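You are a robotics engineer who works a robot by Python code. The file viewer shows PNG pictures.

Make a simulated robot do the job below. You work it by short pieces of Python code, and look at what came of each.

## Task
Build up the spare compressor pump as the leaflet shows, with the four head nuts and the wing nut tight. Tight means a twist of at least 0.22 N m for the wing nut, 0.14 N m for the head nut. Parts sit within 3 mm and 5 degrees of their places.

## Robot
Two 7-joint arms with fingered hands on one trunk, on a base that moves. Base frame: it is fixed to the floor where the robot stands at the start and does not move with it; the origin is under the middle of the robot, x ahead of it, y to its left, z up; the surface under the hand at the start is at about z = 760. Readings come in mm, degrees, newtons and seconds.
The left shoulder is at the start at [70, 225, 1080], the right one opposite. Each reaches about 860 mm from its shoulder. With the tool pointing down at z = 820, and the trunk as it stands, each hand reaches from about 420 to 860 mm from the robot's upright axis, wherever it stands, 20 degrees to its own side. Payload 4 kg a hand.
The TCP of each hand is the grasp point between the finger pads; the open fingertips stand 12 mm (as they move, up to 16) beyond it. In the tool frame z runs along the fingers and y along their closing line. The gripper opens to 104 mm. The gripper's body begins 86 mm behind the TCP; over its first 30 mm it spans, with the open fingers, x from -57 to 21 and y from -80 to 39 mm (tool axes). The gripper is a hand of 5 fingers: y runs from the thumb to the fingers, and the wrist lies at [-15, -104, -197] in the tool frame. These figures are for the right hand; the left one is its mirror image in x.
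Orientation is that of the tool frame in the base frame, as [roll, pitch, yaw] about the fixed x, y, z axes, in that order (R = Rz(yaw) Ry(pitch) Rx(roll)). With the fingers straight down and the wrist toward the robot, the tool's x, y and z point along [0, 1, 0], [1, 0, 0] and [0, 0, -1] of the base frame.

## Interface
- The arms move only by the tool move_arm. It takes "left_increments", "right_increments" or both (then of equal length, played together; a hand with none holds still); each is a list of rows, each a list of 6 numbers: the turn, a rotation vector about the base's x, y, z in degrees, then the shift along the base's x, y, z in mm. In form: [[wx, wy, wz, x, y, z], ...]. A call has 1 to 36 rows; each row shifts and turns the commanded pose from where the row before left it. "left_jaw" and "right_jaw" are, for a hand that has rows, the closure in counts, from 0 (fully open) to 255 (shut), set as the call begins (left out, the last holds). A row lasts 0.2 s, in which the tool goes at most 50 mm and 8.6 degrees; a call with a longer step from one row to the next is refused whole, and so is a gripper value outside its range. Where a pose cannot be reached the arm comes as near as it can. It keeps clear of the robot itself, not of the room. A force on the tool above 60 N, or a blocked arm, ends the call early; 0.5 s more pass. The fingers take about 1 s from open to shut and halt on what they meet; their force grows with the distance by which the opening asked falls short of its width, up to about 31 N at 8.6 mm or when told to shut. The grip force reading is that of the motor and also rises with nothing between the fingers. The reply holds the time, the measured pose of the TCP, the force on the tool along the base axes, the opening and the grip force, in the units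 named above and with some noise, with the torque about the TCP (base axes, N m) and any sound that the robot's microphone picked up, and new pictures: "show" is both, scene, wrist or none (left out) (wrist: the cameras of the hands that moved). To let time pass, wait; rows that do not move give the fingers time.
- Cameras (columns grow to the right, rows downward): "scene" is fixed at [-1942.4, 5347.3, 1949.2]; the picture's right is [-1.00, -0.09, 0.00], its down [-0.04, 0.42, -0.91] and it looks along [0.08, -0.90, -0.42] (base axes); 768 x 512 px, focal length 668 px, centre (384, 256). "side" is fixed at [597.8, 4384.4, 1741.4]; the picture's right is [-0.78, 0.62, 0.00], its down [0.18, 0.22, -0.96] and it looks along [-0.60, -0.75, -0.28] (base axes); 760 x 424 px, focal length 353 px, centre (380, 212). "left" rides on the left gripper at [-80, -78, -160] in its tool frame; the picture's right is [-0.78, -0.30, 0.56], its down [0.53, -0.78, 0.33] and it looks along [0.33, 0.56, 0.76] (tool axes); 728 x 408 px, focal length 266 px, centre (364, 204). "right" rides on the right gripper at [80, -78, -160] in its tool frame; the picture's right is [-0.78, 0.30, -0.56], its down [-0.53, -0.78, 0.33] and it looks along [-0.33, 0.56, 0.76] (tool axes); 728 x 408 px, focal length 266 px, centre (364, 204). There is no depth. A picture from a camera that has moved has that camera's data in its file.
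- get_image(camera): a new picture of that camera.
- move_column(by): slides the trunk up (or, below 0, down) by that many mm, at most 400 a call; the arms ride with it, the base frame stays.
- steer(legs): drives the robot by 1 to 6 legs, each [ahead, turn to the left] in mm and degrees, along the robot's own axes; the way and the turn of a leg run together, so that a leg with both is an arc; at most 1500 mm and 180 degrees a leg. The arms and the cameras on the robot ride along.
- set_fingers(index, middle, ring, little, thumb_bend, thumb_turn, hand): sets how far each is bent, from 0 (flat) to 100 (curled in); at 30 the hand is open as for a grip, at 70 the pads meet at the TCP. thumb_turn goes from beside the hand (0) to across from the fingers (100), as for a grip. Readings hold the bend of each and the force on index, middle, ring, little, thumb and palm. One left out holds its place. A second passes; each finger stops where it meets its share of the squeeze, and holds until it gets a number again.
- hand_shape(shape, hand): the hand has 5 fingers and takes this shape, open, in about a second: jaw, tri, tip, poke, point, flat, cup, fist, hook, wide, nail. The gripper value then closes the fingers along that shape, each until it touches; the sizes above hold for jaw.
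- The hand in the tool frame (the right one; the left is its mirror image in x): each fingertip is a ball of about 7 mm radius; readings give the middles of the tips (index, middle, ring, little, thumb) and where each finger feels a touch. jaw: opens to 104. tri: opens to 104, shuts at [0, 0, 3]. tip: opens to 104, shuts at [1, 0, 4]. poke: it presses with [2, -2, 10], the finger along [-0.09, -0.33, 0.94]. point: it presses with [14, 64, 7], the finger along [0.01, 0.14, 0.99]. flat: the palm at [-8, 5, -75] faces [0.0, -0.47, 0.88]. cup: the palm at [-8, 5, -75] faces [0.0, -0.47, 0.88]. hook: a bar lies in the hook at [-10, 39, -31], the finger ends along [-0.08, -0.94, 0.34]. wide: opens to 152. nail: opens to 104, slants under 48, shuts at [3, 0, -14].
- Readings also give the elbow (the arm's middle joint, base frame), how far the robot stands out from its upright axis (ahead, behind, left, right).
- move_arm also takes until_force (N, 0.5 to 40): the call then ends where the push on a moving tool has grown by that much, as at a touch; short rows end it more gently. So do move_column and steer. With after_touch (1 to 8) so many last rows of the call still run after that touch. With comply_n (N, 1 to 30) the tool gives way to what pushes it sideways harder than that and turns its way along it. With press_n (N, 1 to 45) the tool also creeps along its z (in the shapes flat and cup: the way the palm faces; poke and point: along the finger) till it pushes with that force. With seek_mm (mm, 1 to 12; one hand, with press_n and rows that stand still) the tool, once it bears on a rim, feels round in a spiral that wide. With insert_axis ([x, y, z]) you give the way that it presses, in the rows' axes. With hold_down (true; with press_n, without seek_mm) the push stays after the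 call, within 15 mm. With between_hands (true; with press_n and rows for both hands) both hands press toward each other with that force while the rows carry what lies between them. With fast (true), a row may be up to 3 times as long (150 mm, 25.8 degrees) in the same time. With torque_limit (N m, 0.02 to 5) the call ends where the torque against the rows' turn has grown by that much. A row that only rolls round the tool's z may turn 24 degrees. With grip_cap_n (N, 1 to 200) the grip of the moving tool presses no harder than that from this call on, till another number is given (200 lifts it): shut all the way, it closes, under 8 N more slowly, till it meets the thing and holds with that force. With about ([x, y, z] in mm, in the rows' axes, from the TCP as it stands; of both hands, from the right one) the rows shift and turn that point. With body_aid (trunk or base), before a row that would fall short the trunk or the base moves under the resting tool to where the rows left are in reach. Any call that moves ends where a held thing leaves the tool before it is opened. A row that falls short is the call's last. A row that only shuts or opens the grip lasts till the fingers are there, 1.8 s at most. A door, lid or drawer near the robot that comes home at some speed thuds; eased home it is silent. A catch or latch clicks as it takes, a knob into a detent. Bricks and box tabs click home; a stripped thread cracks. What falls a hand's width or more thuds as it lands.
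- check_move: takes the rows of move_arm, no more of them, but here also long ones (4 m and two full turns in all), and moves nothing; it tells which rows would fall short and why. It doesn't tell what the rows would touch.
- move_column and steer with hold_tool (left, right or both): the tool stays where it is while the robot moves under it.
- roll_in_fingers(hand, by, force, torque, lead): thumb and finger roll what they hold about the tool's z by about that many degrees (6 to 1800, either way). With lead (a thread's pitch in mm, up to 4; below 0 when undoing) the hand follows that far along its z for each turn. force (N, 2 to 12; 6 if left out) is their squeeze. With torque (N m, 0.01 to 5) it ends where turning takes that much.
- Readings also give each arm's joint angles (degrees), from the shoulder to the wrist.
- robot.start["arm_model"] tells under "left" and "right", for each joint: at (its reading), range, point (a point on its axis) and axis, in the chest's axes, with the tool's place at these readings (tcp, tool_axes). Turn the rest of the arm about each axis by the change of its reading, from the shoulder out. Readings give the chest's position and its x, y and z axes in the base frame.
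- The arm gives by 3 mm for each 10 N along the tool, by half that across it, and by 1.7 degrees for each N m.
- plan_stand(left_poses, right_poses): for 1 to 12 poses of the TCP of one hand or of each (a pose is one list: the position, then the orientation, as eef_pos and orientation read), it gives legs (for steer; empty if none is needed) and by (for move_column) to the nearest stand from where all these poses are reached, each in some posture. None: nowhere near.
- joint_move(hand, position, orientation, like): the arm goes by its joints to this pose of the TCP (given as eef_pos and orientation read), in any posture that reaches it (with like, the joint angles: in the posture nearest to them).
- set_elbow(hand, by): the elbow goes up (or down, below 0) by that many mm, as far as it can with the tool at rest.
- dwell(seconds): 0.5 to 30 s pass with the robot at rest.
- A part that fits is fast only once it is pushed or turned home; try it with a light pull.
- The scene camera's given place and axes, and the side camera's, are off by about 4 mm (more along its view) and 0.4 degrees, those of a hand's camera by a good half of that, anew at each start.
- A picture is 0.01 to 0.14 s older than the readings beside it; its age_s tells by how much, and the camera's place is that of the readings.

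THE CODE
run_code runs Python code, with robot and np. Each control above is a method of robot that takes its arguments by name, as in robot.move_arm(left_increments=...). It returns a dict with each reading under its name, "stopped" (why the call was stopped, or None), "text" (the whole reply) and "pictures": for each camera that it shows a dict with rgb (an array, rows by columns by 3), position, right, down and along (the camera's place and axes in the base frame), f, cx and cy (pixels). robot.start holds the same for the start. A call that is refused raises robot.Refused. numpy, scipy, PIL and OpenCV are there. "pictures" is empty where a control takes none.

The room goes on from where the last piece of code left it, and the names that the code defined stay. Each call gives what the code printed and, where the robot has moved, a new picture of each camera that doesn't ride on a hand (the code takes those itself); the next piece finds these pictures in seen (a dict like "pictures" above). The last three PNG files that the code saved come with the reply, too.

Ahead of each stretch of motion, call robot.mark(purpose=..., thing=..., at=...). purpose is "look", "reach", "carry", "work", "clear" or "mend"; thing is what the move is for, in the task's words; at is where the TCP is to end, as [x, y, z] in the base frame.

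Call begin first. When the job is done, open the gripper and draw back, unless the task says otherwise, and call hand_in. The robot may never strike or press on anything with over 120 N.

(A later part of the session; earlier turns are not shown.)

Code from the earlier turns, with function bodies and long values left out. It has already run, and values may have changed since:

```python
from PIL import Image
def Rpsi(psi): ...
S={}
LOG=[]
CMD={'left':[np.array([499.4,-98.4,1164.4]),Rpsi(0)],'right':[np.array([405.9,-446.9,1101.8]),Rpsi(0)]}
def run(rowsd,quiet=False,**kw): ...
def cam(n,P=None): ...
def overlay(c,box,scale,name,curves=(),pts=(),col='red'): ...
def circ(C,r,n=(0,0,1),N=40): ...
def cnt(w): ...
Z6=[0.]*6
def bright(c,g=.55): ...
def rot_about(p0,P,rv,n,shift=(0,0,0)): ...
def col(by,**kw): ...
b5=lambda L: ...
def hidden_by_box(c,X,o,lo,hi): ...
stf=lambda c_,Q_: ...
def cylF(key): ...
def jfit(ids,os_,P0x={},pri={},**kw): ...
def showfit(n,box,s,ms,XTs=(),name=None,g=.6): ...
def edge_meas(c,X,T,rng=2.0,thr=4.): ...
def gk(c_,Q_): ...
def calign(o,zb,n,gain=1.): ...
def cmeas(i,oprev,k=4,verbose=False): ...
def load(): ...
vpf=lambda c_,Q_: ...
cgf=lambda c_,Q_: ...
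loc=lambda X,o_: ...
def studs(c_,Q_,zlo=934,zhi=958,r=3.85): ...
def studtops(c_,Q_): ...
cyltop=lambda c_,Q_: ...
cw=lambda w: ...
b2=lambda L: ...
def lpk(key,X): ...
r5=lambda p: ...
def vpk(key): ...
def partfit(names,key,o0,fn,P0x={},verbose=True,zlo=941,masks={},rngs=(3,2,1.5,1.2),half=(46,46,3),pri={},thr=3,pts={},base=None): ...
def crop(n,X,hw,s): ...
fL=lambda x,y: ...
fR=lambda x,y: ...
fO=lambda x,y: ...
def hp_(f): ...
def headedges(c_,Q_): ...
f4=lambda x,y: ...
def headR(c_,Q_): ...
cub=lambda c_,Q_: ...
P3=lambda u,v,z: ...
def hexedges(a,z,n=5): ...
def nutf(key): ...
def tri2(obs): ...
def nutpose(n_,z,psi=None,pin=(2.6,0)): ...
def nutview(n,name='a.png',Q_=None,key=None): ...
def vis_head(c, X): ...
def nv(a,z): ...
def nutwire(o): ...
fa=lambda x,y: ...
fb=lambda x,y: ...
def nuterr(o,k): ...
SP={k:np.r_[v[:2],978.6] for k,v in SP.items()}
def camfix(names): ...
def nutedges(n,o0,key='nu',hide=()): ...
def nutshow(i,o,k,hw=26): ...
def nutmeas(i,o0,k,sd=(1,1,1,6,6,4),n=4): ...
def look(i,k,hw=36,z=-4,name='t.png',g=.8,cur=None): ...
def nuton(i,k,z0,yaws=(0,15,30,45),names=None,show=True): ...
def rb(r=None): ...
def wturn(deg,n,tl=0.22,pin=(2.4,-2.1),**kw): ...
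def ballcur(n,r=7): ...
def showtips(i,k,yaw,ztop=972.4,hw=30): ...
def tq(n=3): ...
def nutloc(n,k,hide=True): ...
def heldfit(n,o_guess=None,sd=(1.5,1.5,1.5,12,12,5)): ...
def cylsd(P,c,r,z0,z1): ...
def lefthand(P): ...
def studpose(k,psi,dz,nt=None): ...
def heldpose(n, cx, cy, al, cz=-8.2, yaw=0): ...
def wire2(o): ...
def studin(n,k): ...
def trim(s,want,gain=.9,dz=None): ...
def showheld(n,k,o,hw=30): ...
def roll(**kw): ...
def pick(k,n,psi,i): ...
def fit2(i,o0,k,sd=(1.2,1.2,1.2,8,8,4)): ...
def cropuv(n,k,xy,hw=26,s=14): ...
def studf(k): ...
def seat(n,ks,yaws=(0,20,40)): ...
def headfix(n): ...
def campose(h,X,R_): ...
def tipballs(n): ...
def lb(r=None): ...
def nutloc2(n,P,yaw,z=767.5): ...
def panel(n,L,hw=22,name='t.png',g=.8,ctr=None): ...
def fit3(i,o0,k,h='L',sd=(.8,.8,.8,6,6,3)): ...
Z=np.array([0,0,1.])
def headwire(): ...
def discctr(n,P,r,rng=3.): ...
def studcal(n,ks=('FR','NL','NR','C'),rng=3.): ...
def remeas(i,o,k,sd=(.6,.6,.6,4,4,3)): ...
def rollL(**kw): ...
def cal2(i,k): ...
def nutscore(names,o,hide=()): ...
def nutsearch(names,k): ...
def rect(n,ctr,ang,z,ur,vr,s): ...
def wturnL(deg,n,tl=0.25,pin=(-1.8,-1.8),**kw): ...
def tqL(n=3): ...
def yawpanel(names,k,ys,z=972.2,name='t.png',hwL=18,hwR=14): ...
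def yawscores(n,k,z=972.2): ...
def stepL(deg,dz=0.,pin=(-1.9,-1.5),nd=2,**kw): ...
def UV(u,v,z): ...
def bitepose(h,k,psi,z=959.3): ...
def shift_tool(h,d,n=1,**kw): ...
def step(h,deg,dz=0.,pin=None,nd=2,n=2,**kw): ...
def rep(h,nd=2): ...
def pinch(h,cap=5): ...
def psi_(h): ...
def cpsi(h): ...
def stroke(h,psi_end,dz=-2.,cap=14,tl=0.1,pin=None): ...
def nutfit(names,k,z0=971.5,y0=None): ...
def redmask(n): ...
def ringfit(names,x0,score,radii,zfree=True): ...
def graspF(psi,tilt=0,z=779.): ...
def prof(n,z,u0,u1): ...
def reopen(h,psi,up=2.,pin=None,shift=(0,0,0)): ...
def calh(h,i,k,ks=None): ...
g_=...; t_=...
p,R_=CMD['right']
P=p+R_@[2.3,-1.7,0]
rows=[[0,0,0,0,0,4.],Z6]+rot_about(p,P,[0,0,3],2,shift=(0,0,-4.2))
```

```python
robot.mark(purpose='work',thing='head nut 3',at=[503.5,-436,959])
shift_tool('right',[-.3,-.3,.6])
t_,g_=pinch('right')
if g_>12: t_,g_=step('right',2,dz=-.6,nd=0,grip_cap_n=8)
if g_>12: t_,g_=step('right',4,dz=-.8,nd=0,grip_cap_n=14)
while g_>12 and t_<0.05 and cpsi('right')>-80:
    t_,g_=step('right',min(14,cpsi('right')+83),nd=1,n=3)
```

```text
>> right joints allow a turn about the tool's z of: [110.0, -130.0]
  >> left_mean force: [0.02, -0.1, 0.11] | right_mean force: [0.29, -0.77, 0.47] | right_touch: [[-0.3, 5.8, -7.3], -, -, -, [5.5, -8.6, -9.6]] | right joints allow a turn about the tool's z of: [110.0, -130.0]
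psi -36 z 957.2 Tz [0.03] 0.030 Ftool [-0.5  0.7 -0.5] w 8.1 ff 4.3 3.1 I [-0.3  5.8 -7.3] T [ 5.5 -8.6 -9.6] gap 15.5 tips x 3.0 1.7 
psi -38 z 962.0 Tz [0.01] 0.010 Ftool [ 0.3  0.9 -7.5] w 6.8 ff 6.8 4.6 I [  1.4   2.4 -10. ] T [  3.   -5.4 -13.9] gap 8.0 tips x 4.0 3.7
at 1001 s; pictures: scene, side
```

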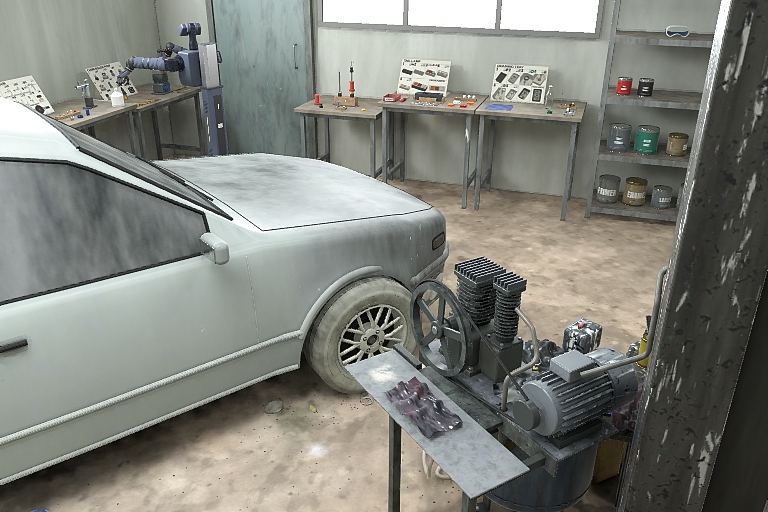

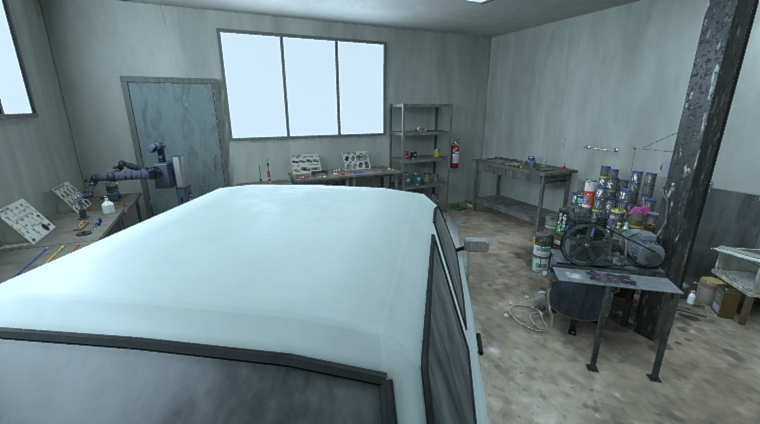

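```python
for l in LOG[-16:]: print(l['time'],l['right_eef_pos'],l['right_orientation'],l['right_joint angles'],l['right_elbow'],l['chest position'])
print([j for j in robot.start['arm_model']['right']['range']])
```

```text
983.1 [571.6, -449.8, 959.8] [180.0, 0.2, 131.1] [81.5, 16.6, -50.0, 46.1, 84.1, -84.6, -46.8] [214.4, -464.6, 1063.5] [27.6, -8.3, 1099.5]
983.7 [571.6, -450.1, 959.8] [179.8, 0.5, 127.5] [80.4, 17.9, -50.1, 49.6, 82.7, -82.9, -42.1] [205.3, -472.6, 1057.8] [27.4, -7.8, 1099.5]
984.2 [571.6, -450.1, 959.8] [179.9, 0.2, 127.6] [80.4, 17.9, -50.0, 49.6, 82.8, -82.9, -42.1] [205.3, -472.6, 1057.8] [27.5, -8.0, 1099.5]
984.7 [571.6, -450.1, 959.8] [179.9, 0.2, 127.6] [80.4, 17.9, -50.0, 49.6, 82.8, -82.9, -42.1] [205.3, -472.6, 1057.8] [27.5, -7.9, 1099.5]
985.2 [571.6, -450.1, 959.8] [179.9, 0.2, 127.6] [80.4, 17.9, -50.0, 49.6, 82.8, -82.9, -42.1] [205.3, -472.6, 1057.8] [27.5, -7.9, 1099.5]
989.0 [507.3, -436.1, 973.7] [180.0, -0.2, 52.7] [76.9, 28.4, -58.3, 93.8, 45.1, -97.6, 56.9] [159.5, -509.5, 1036.7] [27.2, -8.6, 1097.1]
989.9 [503.6, -436.3, 959.3] [180.0, -0.1, 52.1] [75.4, 28.9, -58.8, 94.8, 44.0, -97.1, 58.2] [156.0, -507.5, 1033.4] [27.3, -8.5, 1097.1]
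990.6 [503.1, -437.1, 958.5] [180.0, -0.1, 52.1] [75.2, 29.0, -58.8, 94.8, 43.9, -96.9, 58.1] [158.1, -508.8, 1031.8] [26.9, -8.2, 1097.1]
992.1 [503.1, -437.3, 959.0] [180.0, -0.1, 52.1] [75.3, 29.0, -58.7, 94.8, 43.9, -97.0, 58.1] [155.0, -510.6, 1030.3] [27.1, -8.4, 1097.1]
993.3 [502.3, -438.9, 961.9] [179.4, -0.5, 50.4] [75.4, 28.9, -58.6, 94.8, 43.2, -97.5, 59.5] [155.0, -510.6, 1030.3] [27.0, -6.8, 1097.5]
994.8 [504.7, -435.9, 961.8] [180.0, -0.1, 51.0] [75.6, 28.6, -58.7, 94.5, 43.6, -97.7, 58.9] [158.7, -510.4, 1032.6] [28.8, -6.2, 1096.4]
995.5 [503.8, -437.3, 962.2] [179.9, -0.1, 51.0] [75.7, 28.6, -58.7, 94.5, 43.6, -97.7, 58.9] [159.8, -506.8, 1034.2] [28.6, -6.2, 1096.4]
996.8 [505.1, -438.0, 959.7] [180.0, 0.0, 54.2] [75.1, 29.3, -58.4, 94.6, 44.6, -95.8, 55.9] [151.3, -508.1, 1031.0] [28.9, -6.5, 1096.4]
997.3 [503.8, -438.1, 956.8] [180.0, 0.0, 54.2] [75.0, 29.4, -58.4, 94.9, 44.5, -95.8, 56.1] [153.1, -508.3, 1030.2] [28.8, -6.4, 1096.4]
999.4 [504.1, -438.5, 957.2] [180.0, 0.0, 54.2] [75.0, 29.4, -58.4, 94.8, 44.6, -95.8, 56.0] [153.1, -508.3, 1030.2] [28.9, -6.5, 1096.4]
1000.5 [504.8, -436.7, 962.0] [179.5, -0.4, 52.1] [75.3, 29.0, -58.3, 94.9, 43.7, -96.9, 58.0] [157.2, -507.3, 1031.1] [28.6, -6.1, 1096.5]
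[[-66.0, 170.0], [-23.0, 147.0], [-147.0, 147.0], [2.0, 144.0], [-164.0, 164.0], [-115.0, 115.0], [-172.0, 172.0]]
at 1001 s; pictures: none, as the robot has not moved
```

```python
s=calh('right',157,'NR');print(S['right_fingertips'],S['right_bend'])
for l in LOG[-10:]: print(l['time'],l['right_grip_width'],l['right_grip_force'],l['right_finger forces'],l['right_bend'],l['right_contact_force'],l['right_torque'])
W_=Image.new('RGB',(1500,900))
for j,n in enumerate(('R156','R157')):
    overlay(bright(cam(n),.7),(310,190,435,340),6,'t.png',[]);W_.paste(Image.open('t.png'),(750*j,0))
W_.save('t.png')
```

```text
['NL', 'FL'] [-0.   0.2  0.  -0.2] R157 stud top in tool [  1.9  -1.4 -15.8] cam corr [-0.6 -0.3  0.6  0.  -0.   0. ]
[[4.0, 8.4, -14.7], [-6.8, -2.0, -58.3], [-24.7, -4.4, -64.8], [-37.4, -4.6, -71.2], [3.7, -10.7, -15.9]] [75.0, 100.0, 100.0, 100.0, 50.0, 100.0]
989.9 15.7 0.1 [0.0, 0.0, 0.0, 0.0, 0.1, 0.0] [73.0, 93.0, 95.0, 96.0, 50.0, 100.0] [0.2, -0.6, -0.4] [0.0, 0.02, -0.01]
990.6 13.5 0.1 [2.1, 0.0, 0.0, 0.0, 3.0, 0.0] [74.0, 94.0, 96.0, 97.0, 50.0, 100.0] [-1.6, 0.2, 0.1] [-0.02, -0.03, 0.02]
992.1 10.6 5.0 [2.9, 0.0, 0.0, 0.0, 3.4, 0.0] [74.0, 99.0, 100.0, 100.0, 50.0, 100.0] [-0.3, -0.4, 0.9] [0.01, 0.0, 0.02]
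993.3 7.1 18.3 [23.3, 0.1, 0.0, 0.0, 12.6, 0.1] [76.0, 100.0, 100.0, 100.0, 50.0, 100.0] [-2.9, -0.9, 6.3] [0.08, -0.23, -0.16]
994.8 13.6 0.0 [0.1, 0.0, 0.0, 0.0, 3.5, 0.0] [73.0, 94.0, 97.0, 98.0, 50.0, 100.0] [0.3, -0.5, 3.6] [0.0, 0.04, -0.01]
995.5 13.6 0.0 [0.0, 0.1, 0.0, 0.1, 4.9, 0.0] [73.0, 94.0, 97.0, 98.0, 50.0, 100.0] [1.8, -1.5, 4.4] [0.02, 0.03, -0.01]
996.8 17.4 0.1 [0.1, 0.1, 0.0, 0.0, 0.0, 0.1] [72.0, 93.0, 95.0, 96.0, 50.0, 100.0] [-0.2, -0.1, 0.4] [-0.03, 0.0, 0.01]
997.3 17.4 0.0 [0.1, 0.1, 0.0, 0.0, 0.1, 0.0] [72.0, 93.0, 95.0, 96.0, 50.0, 100.0] [0.4, -0.4, -1.4] [-0.02, -0.03, 0.0]
999.4 8.1 5.3 [4.3, 0.1, 0.1, 0.0, 3.1, 0.0] [74.0, 99.0, 100.0, 100.0, 50.0, 100.0] [0.2, -0.9, 0.7] [0.0, -0.01, 0.03]
1000.5 6.8 8.2 [6.8, 0.0, 0.0, 0.0, 4.6, 0.1] [75.0, 100.0, 100.0, 100.0, 50.0, 100.0] [0.8, -0.3, 7.5] [0.0, -0.06, 0.01]
at 1001 s; pictures: t.png
```

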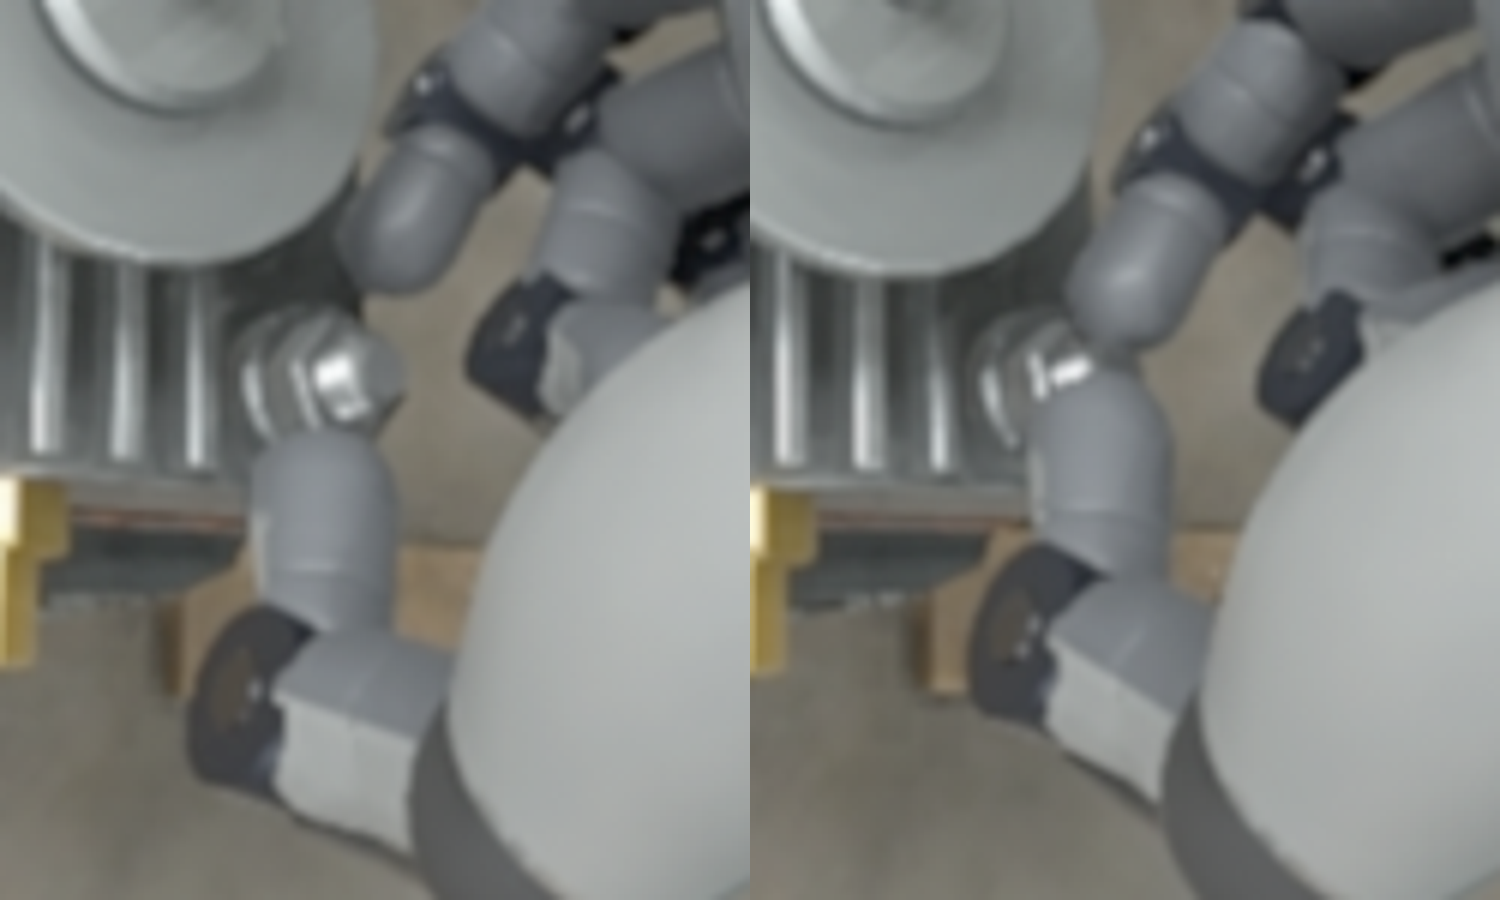

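```python
robot.mark(purpose='mend',thing='head nut 3',at=[503.5,-436,959.5])
p,R_=CMD['right'];print(np.round(p,1));P=p+R_@[1.9,-1.6,0]
rows=[[0,0,0,0,0,4.],[0,0,0,0,0,3.],Z6]+rot_about(p,P,[0,0,-18],3,shift=(0,0,-5.2))
run({'right':rows},right_jaw=cnt(17),grip_cap_n=200,quiet=True);rep('right',0);print(S['right_fingertips'])
s=calh('right',158,'NR');nutfit(['R158'],'NR');yawpanel(['R158'],'NR',(0,20,40),z=971.6)
```

```text
[ 502.1 -437.3  958.2]
  >> right joints allow a turn about the tool's z of: [90.0, -150.0]
psi -56 z 958.8 Tz [0.0] 0.000 Ftool [ 0.6 -0.1 -0.5] w 17.3 ff 0.0 0.2 I [0. 0. 0.] T [0. 0. 0.] gap 0.0 tips x 3.3 2.5 
[[3.3, 15.7, -13.6], [-7.3, -4.2, -47.3], [-24.9, -7.0, -55.1], [-36.1, -8.4, -62.2], [2.5, -16.2, -15.5]]
['FR', 'NL', 'FL'] [ 0.1  0.1  0.1 -0.1 -0.2 -0. ] R158 stud top in tool [  2.4  -2.9 -20.1] cam corr [-0.1 -1.8  0.   0.   0.   0. ]
['R158'] NR [ -0.3  -0.2 971.3] yaw 25.5 score 15.4
at 1005 s; pictures: scene, side, t.png
```

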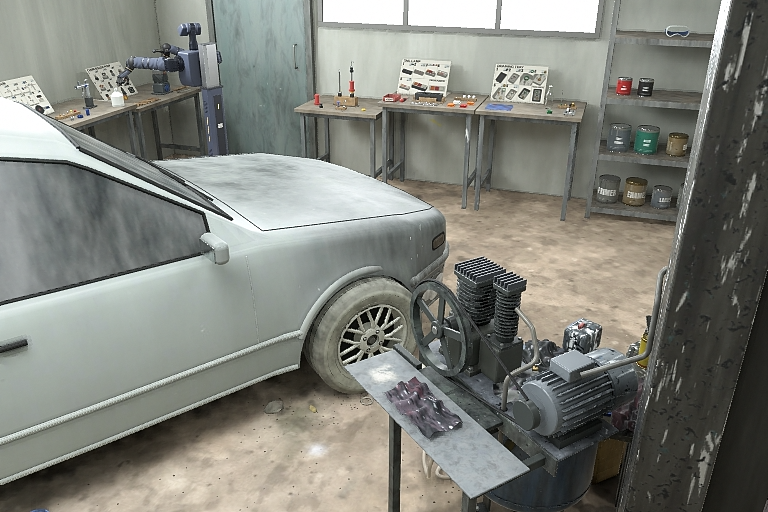

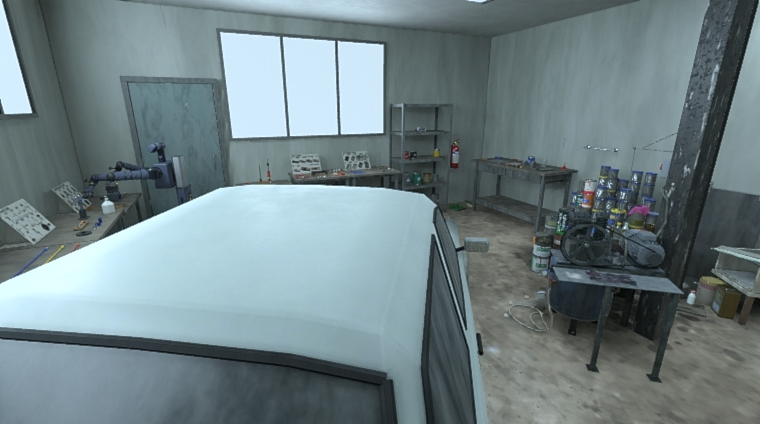

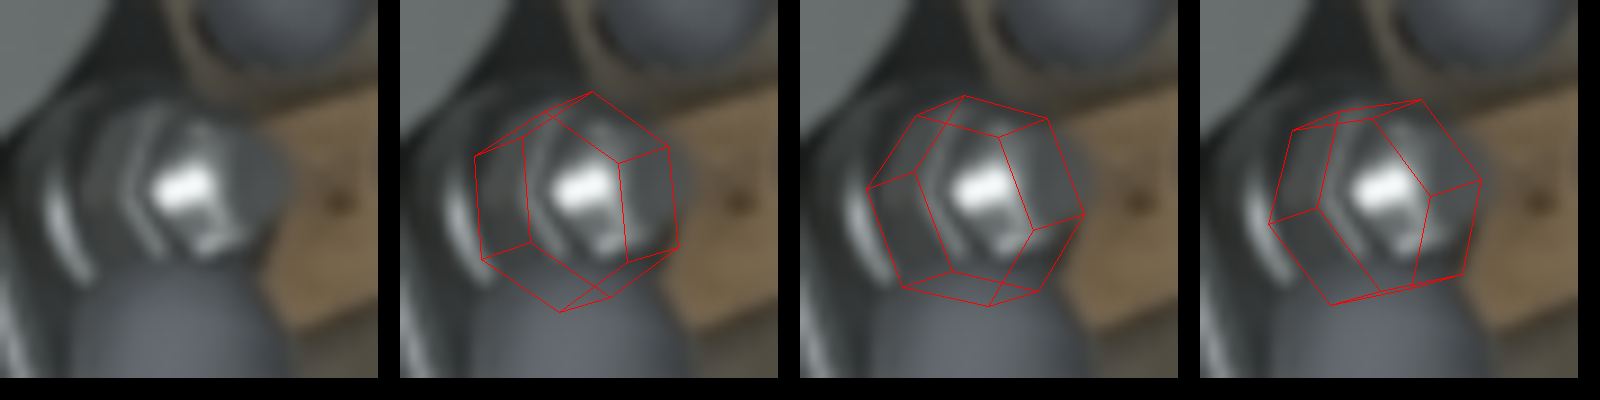

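```python
robot.mark(purpose='work',thing='head nut 3',at=[503.5,-436,959.5])
shift_tool('right',[0,-1.0,-0.9])
r=roll(by=190,force=11)
s=calh('right',159,'NR');nutfit(['R159'],'NR');yawpanel(['R159'],'NR',(0,20,40),z=971.6)
```

```text
>> right joints allow a turn about the tool's z of: [90.0, -150.0]
STOPPED: it turns too hard, or the strokes slip, at about 0.18 N m
t 1017.4 pos [503.0, -436.2, 960.7] yaw [179.7, 0.0, 34.0] F [0.7, 0.6, -0.2] T [-0.01, 0.01, 0.02] w 17.2 gf 0.0 [0.0, 0.0, 0.1, 0.0, 0.0, 0.0] 
   tips [3.1, 15.9, -12.8] [3.9, -15.4, -16.4] touch None None
['fingers rolled: 141.0', 'strokes: 4', 'stopped: it turns too hard, or the strokes slip, at about 0.18 N m']
['FR', 'NL', 'FL'] [-0.2  0.1 -0.   0.1  0.1 -0.3] R159 stud top in tool [  2.4  -1.2 -17.9] cam corr [ 0.4 -1.3  0.3  0.  -0.  -0. ]
['R159'] NR [ -0.6  -0.1 971.4] yaw 24.7 score 15.2
at 1017 s; pictures: scene, side, t.png
```

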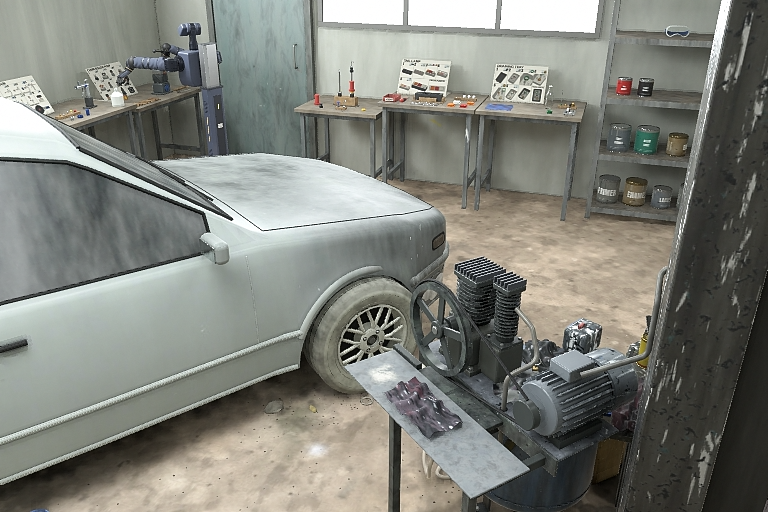

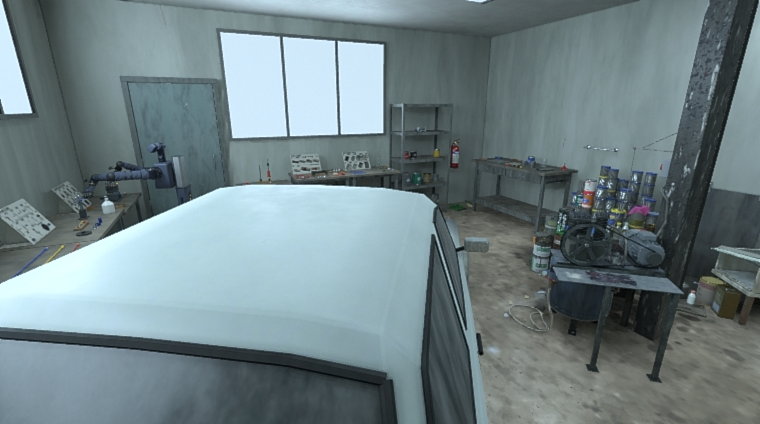

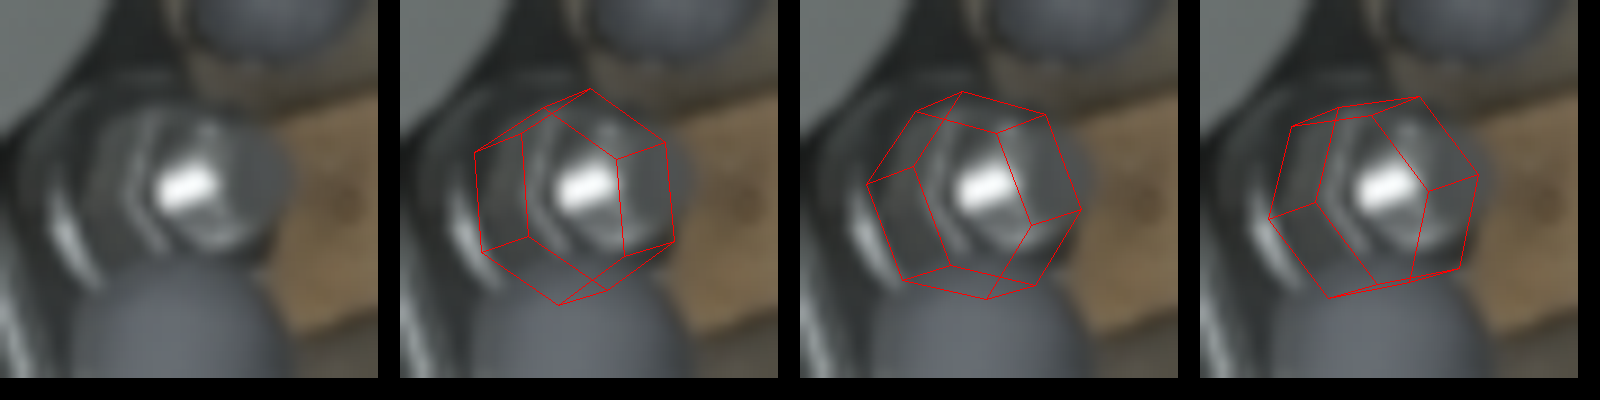

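```python
p,R_=CMD['right'];P=p+R_@[2.4,-1.2,0];d=-31-cpsi('right');sh=Rpsi(-31)@[-.5,.5,1.9]
run({'right':rot_about(p,P,[0,0,d],3,shift=sh)},right_jaw=cnt(15),quiet=True);rep('right',0);print(S['right_fingertips'])
s=calh('right',160,'NR');nutfit(['R160'],'NR',y0=33);yawpanel(['R160'],'NR',(40,34,28),z=971.5)
overlay(bright(cam('R160'),.7),(310,190,435,340),6,'a.png',[])
```

```text
>> right joints allow a turn about the tool's z of: [120.0, -130.0]
psi -31 z 959.8 Tz [0.01] 0.010 Ftool [-0.8  0.1 -0. ] w 16.7 ff 0.1 0.1 I [0. 0. 0.] T [0. 0. 0.] gap 0.0 tips x 3.1 3.3 
[[3.1, 15.9, -12.8], [-9.8, -3.7, -47.4], [-25.1, -7.5, -55.6], [-36.2, -7.6, -61.9], [3.3, -16.8, -14.3]]
['NL', 'FL'] [-0. -0. -0.  0.] R160 stud top in tool [  3.3  -0.8 -19.7] cam corr [ 0.3 -0.1 -0.3 -0.   0.  -0. ]
['R160'] NR [  0.   -0.  971.5] yaw 28.0 score 17.4
at 1018 s; pictures: scene, side, t.png, a.png
```

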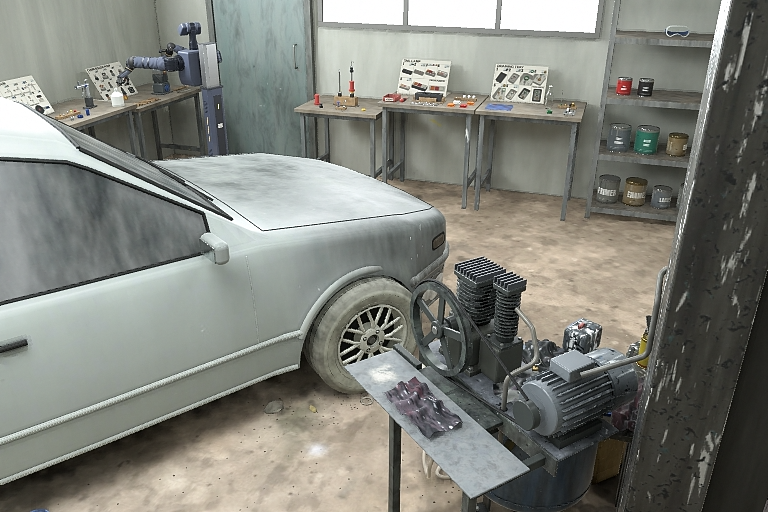

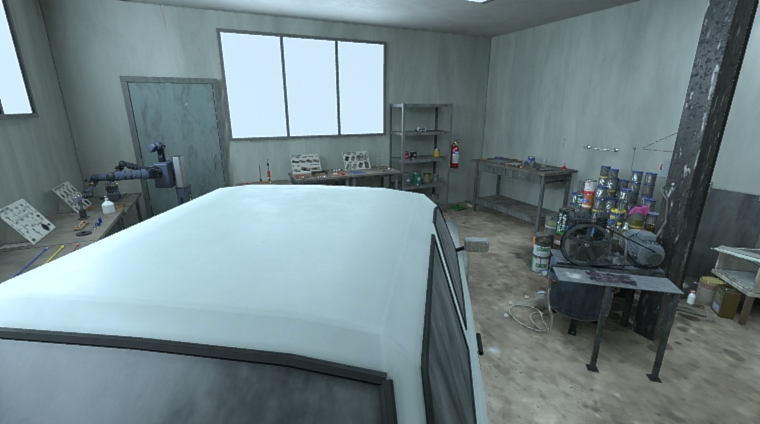

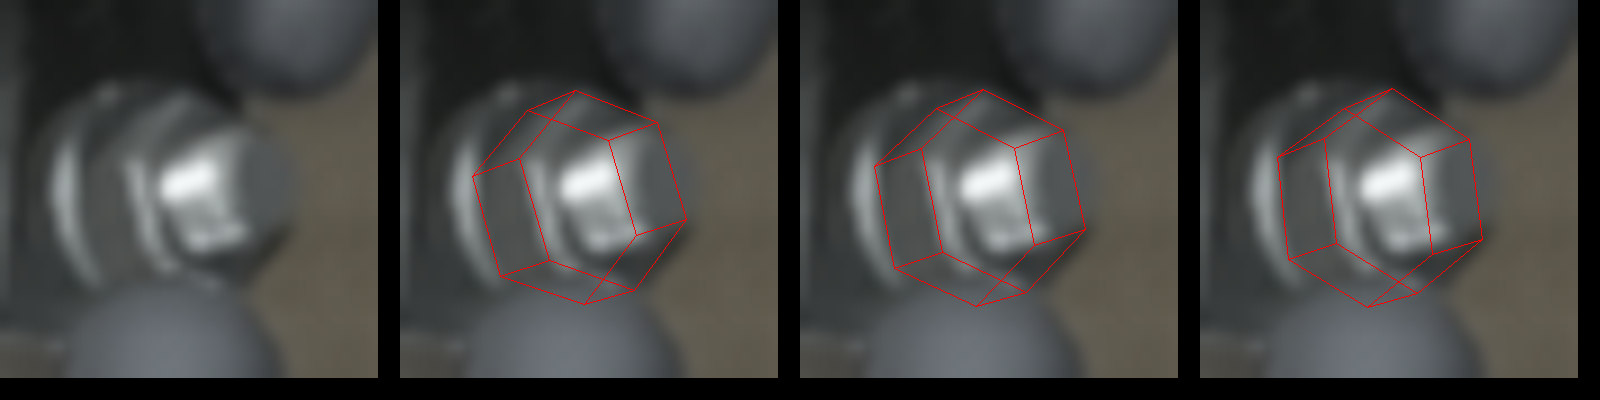

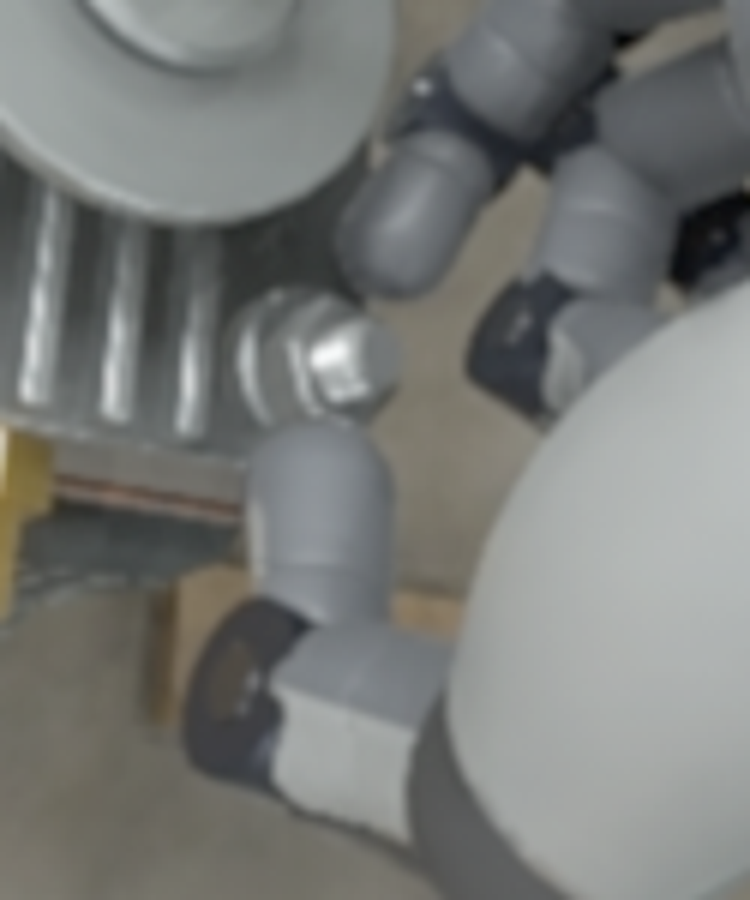

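```python
shift_tool('right',[0.3,0.8,0.2])
t_,g_=pinch('right');t_,g_=rep('right',1)
def ramp(h,stages):
    for cap,dz in stages:
        run({h:[[0,0,0,0,0,dz],Z6]},quiet=True,grip_cap_n=cap);t_,g_=rep(h,0)
        if g_<12: break
    return t_,g_
if g_>12: t_,g_=ramp('right',[(5,-1.2),(11,-.6),(19,-.4),(29,-.3)])
while g_>12 and t_<0.195 and cpsi('right')>-80:
    d=min(10 if t_<.03 else 5 if t_<.12 else 3.5,cpsi('right')+83)
    t_,g_=step('right',d,nd=1 if t_<.1 else 3,n=2 if d<7 else 3,pin=(2.8,-1.6))
```

```text
>> right joints allow a turn about the tool's z of: [120.0, -130.0]
  >> left_mean force: [-0.09, -0.07, 0.01] | right_mean force: [-0.23, -0.34, 0.92] | right_touch: [[0.3, 4.8, -7.1], -, -, -, [5.1, -8.7, -9.2]] | right joints allow a turn about the tool's z of: [120.0, -130.0]
psi -31 z 957.7 Tz [0.01] 0.010 Ftool [-0.4 -0.  -0.9] w 7.9 ff 3.4 3.6 I [ 0.3  4.8 -7.1] T [ 5.1 -8.7 -9.2] gap 14.3 tips x 3.6 3.8 
psi -31 z 957.7 Tz [0.01, 0.06] 0.035 Ftool [-1.2  0.2 -1. ] w 7.9 ff 3.6 3.7 I [ 0.7  5.  -6.6] T [ 5.6 -8.7 -8.6] gap 14.6 tips x 3.6 3.8 
  >> right_touch: [[-0.4, 4.9, -8.4], -, -, -, [4.7, -9.1, -8.2]] | right joints allow a turn about the tool's z of: [120.0, -130.0]
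psi -31 z 957.3 Tz [0.0] 0.000 Ftool [ 0.3  1.6 -4.1] w 7.5 ff 3.0 1.3 I [-0.4  4.9 -8.4] T [ 4.7 -9.1 -8.2] gap 14.9 tips x 3.6 1.5 
  >> right_touch: [[6.5, 3.3, -9.3], -, -, -, -] | right joints allow a turn about the tool's z of: [120.0, -130.0]
psi -31 z 961.9 Tz [-0.02] -0.020 Ftool [-3.9  0.4 -8.6] w 6.2 ff 18.1 0.1 I [0. 0. 0.] T [0. 0. 0.] gap 0.0 tips x 4.4 2.5
at 1023 s; pictures: scene, side
```

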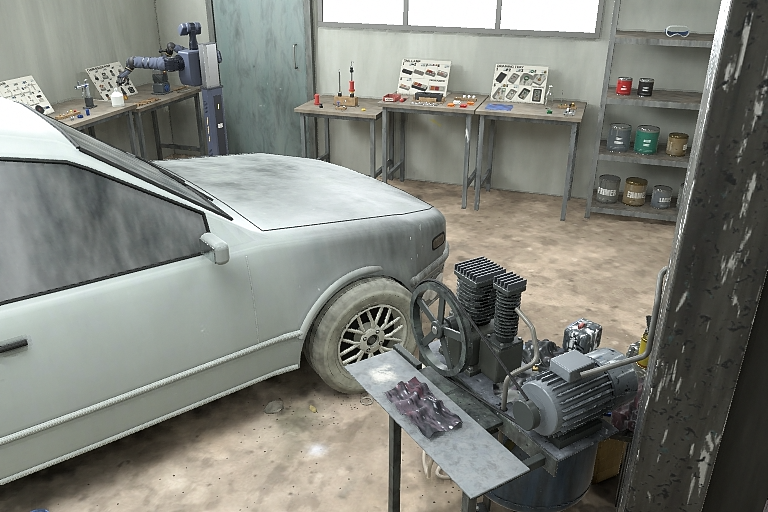

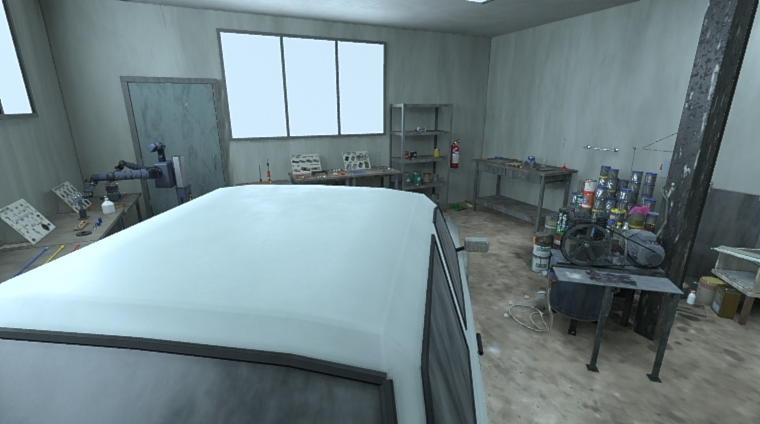

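```python
robot.mark(purpose='mend',thing='head nut 3',at=[503.5,-436,959.5])
p,R_=CMD['right'];print(np.round(p,1))
rows=[[0,0,0,0,0,4.5],[0,0,0,0,0,3.5],Z6,[0,0,0,0,0,-2.6],[0,0,0,0,0,-2.]]
run({'right':rows},right_jaw=cnt(17),quiet=True);rep('right',0);print(S['right_fingertips'])
s=calh('right',161,'NR');nutfit(['R161'],'NR',y0=33);yawpanel(['R161'],'NR',(44,36,28),z=971.5)
```

```text
[ 505.1 -437.4  956.8]
  >> right joints allow a turn about the tool's z of: [120.0, -130.0]
psi -31 z 960.1 Tz [-0.01] -0.010 Ftool [-0.1 -0.9  0.7] w 17.9 ff 0.0 0.0 I [0. 0. 0.] T [0. 0. 0.] gap 0.0 tips x 3.5 1.7 
[[3.5, 15.6, -14.2], [-9.2, -4.3, -47.6], [-24.8, -7.0, -54.8], [-36.6, -8.6, -62.0], [1.7, -17.7, -15.5]]
['NL', 'FL'] [-0.2  0.1  0.3 -0.2] R161 stud top in tool [  2.2  -2.1 -17.3] cam corr [-0.7 -1.1  1.   0.  -0.1 -0. ]
['R161'] NR [ -0.2  -0.1 971.8] yaw 27.4 score 16.0
at 1024 s; pictures: scene, side, t.png
```

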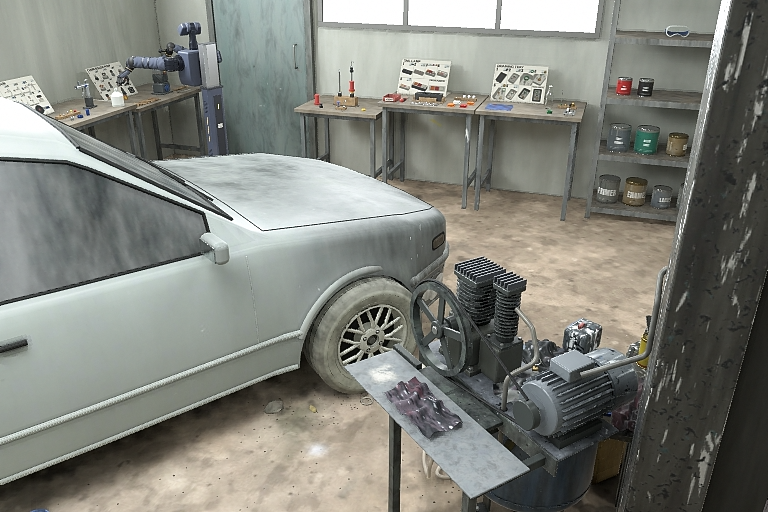

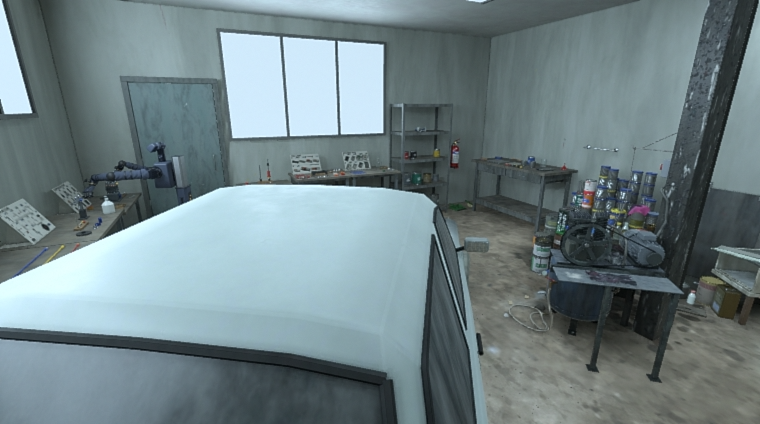

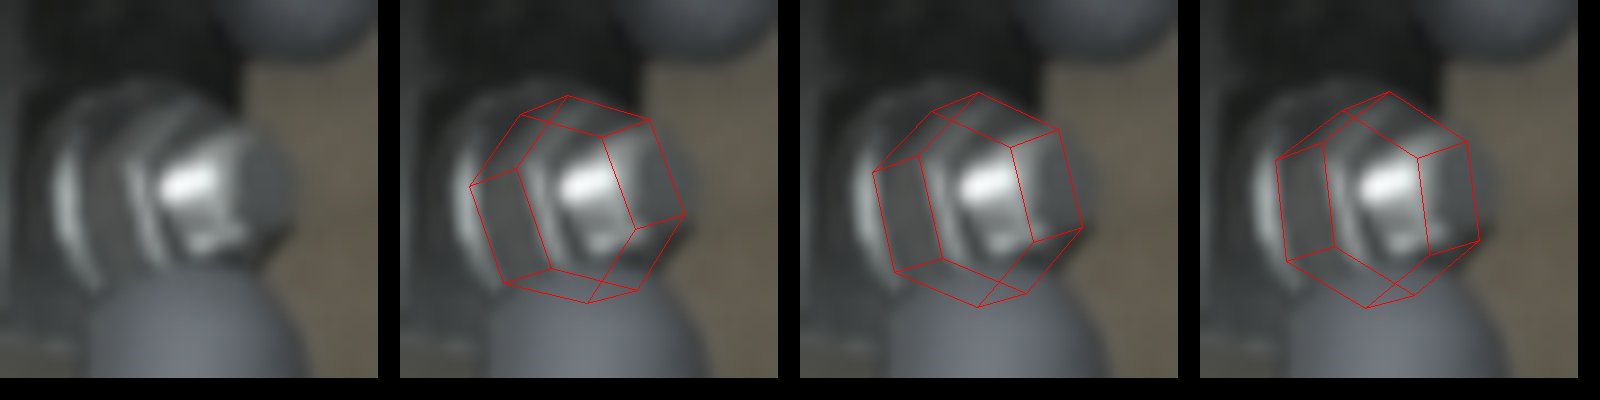

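```python
robot.mark(purpose='work',thing='head nut 3',at=[503.5,-436,959.5])
p,R_=CMD['right'];P=p+R_@[2.0,-2.0,0]
run({'right':[Z6]+rot_about(p,P,[0,0,3],2,shift=R_@[-.2,-.3,.5])},right_jaw=cnt(13.5),quiet=True);rep('right',0)
t_,g_=pinch('right',7.5);t_,g_=rep('right',1)
```

```text
>> right joints allow a turn about the tool's z of: [120.0, -130.0]
psi -28 z 958.9 Tz [-0.01] -0.010 Ftool [ 0.5  0.5 -0.4] w 14.1 ff 0.1 0.0 I [0. 0. 0.] T [0. 0. 0.] gap 0.0 tips x 2.3 2.0 
  >> left_mean force: [0.02, -0.06, -0.15] | right_mean force: [0.18, -0.31, 1.02] | right_touch: [[0.7, 5.8, -8.3], -, -, -, [1.4, -6.5, -9.6]] | right joints allow a turn about the tool's z of: [120.0, -130.0]
psi -28 z 959.9 Tz [0.01] 0.010 Ftool [-0.2  0.3 -1. ] w 8.1 ff 6.8 6.4 I [ 0.7  5.8 -8.3] T [ 1.4 -6.5 -9.6] gap 12.3 tips x 3.2 1.9 
psi -28 z 959.9 Tz [0.01, -0.01] 0.000 Ftool [-0.4  0.4 -1.5] w 8.1 ff 7.0 6.5 I [ 1.2  6.  -8. ] T [ 1.5 -6.8 -9.6] gap 12.9 tips x 3.2 1.9
at 1028 s; pictures: scene, side
```

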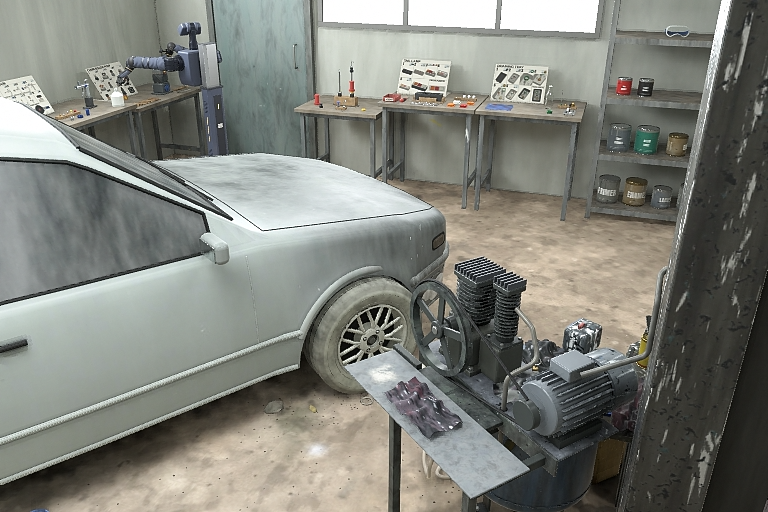

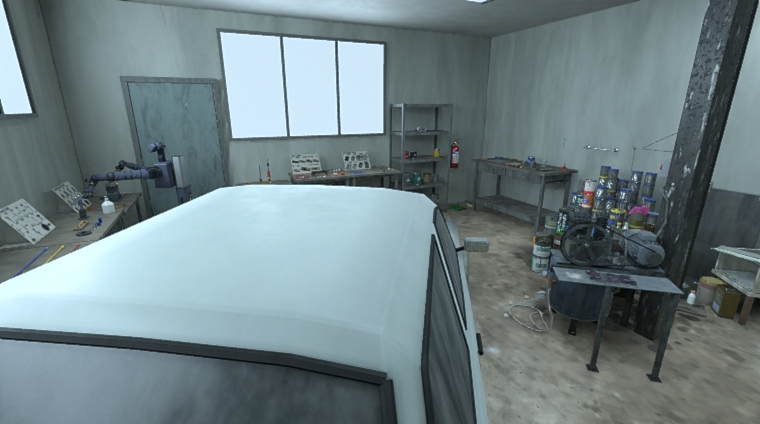

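```python
t_,g_=ramp('right',[(13,-.5),(21,-.6),(30,-.6)])
while g_>12 and t_<0.195 and cpsi('right')>-80:
    d=min(5 if t_<.12 else 3.5,cpsi('right')+83)
    t_,g_=step('right',d,nd=1 if t_<.1 else 3,n=2,pin=(2.3,-1.3),dz=-.1)
```

```text
>> right_touch: [[6.3, 4.9, -7.8], -, -, -, [2.2, -7.5, -9.1]] | right joints allow a turn about the tool's z of: [120.0, -130.0]
psi -28 z 961.6 Tz [-0.01] -0.010 Ftool [-0.   0.4 -5.2] w 7.0 ff 15.0 2.0 I [ 6.3  4.9 -7.8] T [ 2.2 -7.5 -9.1] gap 13.1 tips x 3.8 2.1 
  >> right_touch: [[5.2, 5.2, -8.0], -, -, -, [2.1, -7.2, -10.0]] | right joints allow a turn about the tool's z of: [120.0, -130.0]
psi -28 z 961.7 Tz [-0.05] -0.050 Ftool [ 1.1 -0.5 -4.5] w 6.1 ff 19.8 4.8 I [ 5.2  5.2 -8. ] T [  2.1  -7.2 -10. ] gap 12.8 tips x 3.8 2.1 
  >> right_touch: [[5.8, 4.4, -7.5], -, -, -, [2.3, -6.3, -7.7]] | right joints allow a turn about the tool's z of: [120.0, -130.0]
psi -28 z 961.7 Tz [-0.06] -0.060 Ftool [ 1.   1.6 -6.7] w 5.6 ff 29.9 10.8 I [ 5.8  4.4 -7.5] T [ 2.3 -6.3 -7.7] gap 11.3 tips x 3.8 2.1
at 1030 s; pictures: scene, side
```

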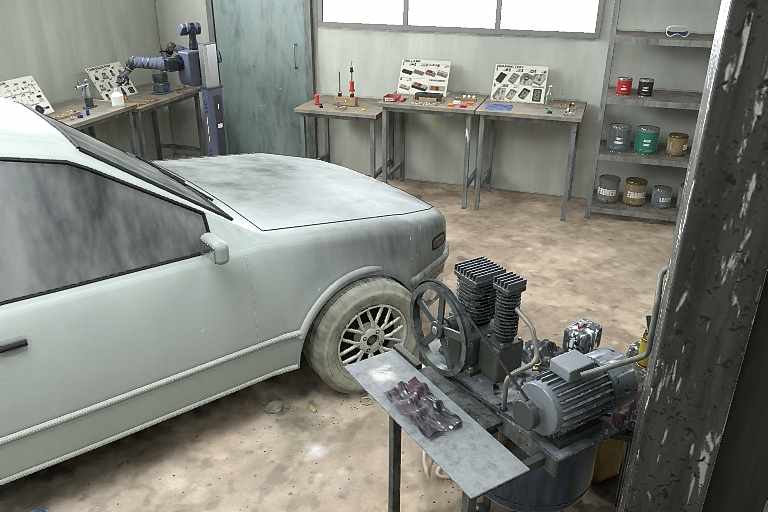

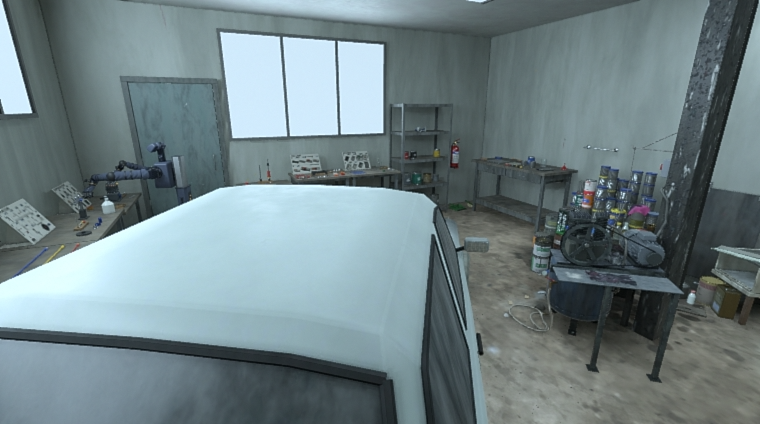

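```python
s=calh('right',162,'NR');print(S['right_fingertips'],S['right_bend']);nutfit(['R162'],'NR')
for l in LOG[-6:]: print(l['time'],l['right_grip_width'],l['right_grip_force'],l['right_finger forces'],l['right_bend'],l['right_contact_force'],l['right_torque'],l['right_fingertips'][0],l['right_fingertips'][4],l.get('sound'))
yawpanel(['R161','R162'],'NR',(52,44,36),z=971.5)
overlay(bright(cam('R162'),.7),(310,190,435,340),6,'a.png',[])
```

```text
['NL', 'FL'] [-0.   0.2  0.  -0.2] R162 stud top in tool [  2.1  -1.  -16.5] cam corr [-0.4 -0.6  0.7  0.  -0.   0. ]
[[3.8, 8.9, -14.1], [-8.5, -1.4, -58.7], [-24.7, -3.9, -66.2], [-39.3, -4.8, -69.5], [2.1, -12.1, -14.9]] [75.0, 100.0, 100.0, 100.0, 50.0, 100.0]
['R162'] NR [ -0.2  -0.1 971.2] yaw 28.6 score 13.0
1025.6 14.1 0.1 [0.1, 0.1, 0.0, 0.0, 0.0, 0.1] [73.0, 93.0, 95.0, 96.0, 50.0, 100.0] [0.7, 0.2, 0.4] [0.01, 0.02, -0.01] [2.3, 14.8, -13.7] [2.0, -14.2, -15.7] None
1027.5 8.1 7.4 [6.8, 0.0, 0.0, 0.0, 6.4, 0.0] [74.0, 100.0, 100.0, 100.0, 50.0, 100.0] [0.1, 0.1, 2.4] [0.01, 0.02, 0.01] [3.2, 10.9, -12.6] [1.9, -12.4, -15.2] None
1028.0 8.1 7.4 [7.0, 0.0, 0.1, 0.0, 6.5, 0.0] [74.0, 100.0, 100.0, 100.0, 50.0, 100.0] [0.4, 0.3, 1.6] [0.0, -0.01, -0.01] [3.2, 10.9, -12.6] [1.9, -12.4, -15.2] None
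1028.8 7.0 13.2 [15.0, 0.0, 0.0, 0.1, 2.0, 0.1] [75.0, 100.0, 100.0, 100.0, 50.0, 100.0] [0.3, -0.2, 5.2] [-0.01, 0.01, -0.01] [3.8, 8.9, -14.1] [2.1, -12.1, -14.9] None
1029.3 6.1 20.4 [19.8, 0.1, 0.0, 0.0, 4.8, 0.0] [75.0, 100.0, 100.0, 100.0, 50.0, 100.0] [0.1, 1.2, 4.5] [0.0, 0.01, -0.05] [3.8, 8.9, -14.1] [2.1, -12.1, -14.9] None
1029.8 5.6 30.4 [29.9, 0.1, 0.0, 0.0, 10.8, 0.0] [75.0, 100.0, 100.0, 100.0, 50.0, 100.0] [1.8, 0.1, 6.7] [0.01, 0.01, -0.06] [3.8, 8.9, -14.1] [2.1, -12.1, -14.9] None
at 1030 s; pictures: t.png, a.png
```

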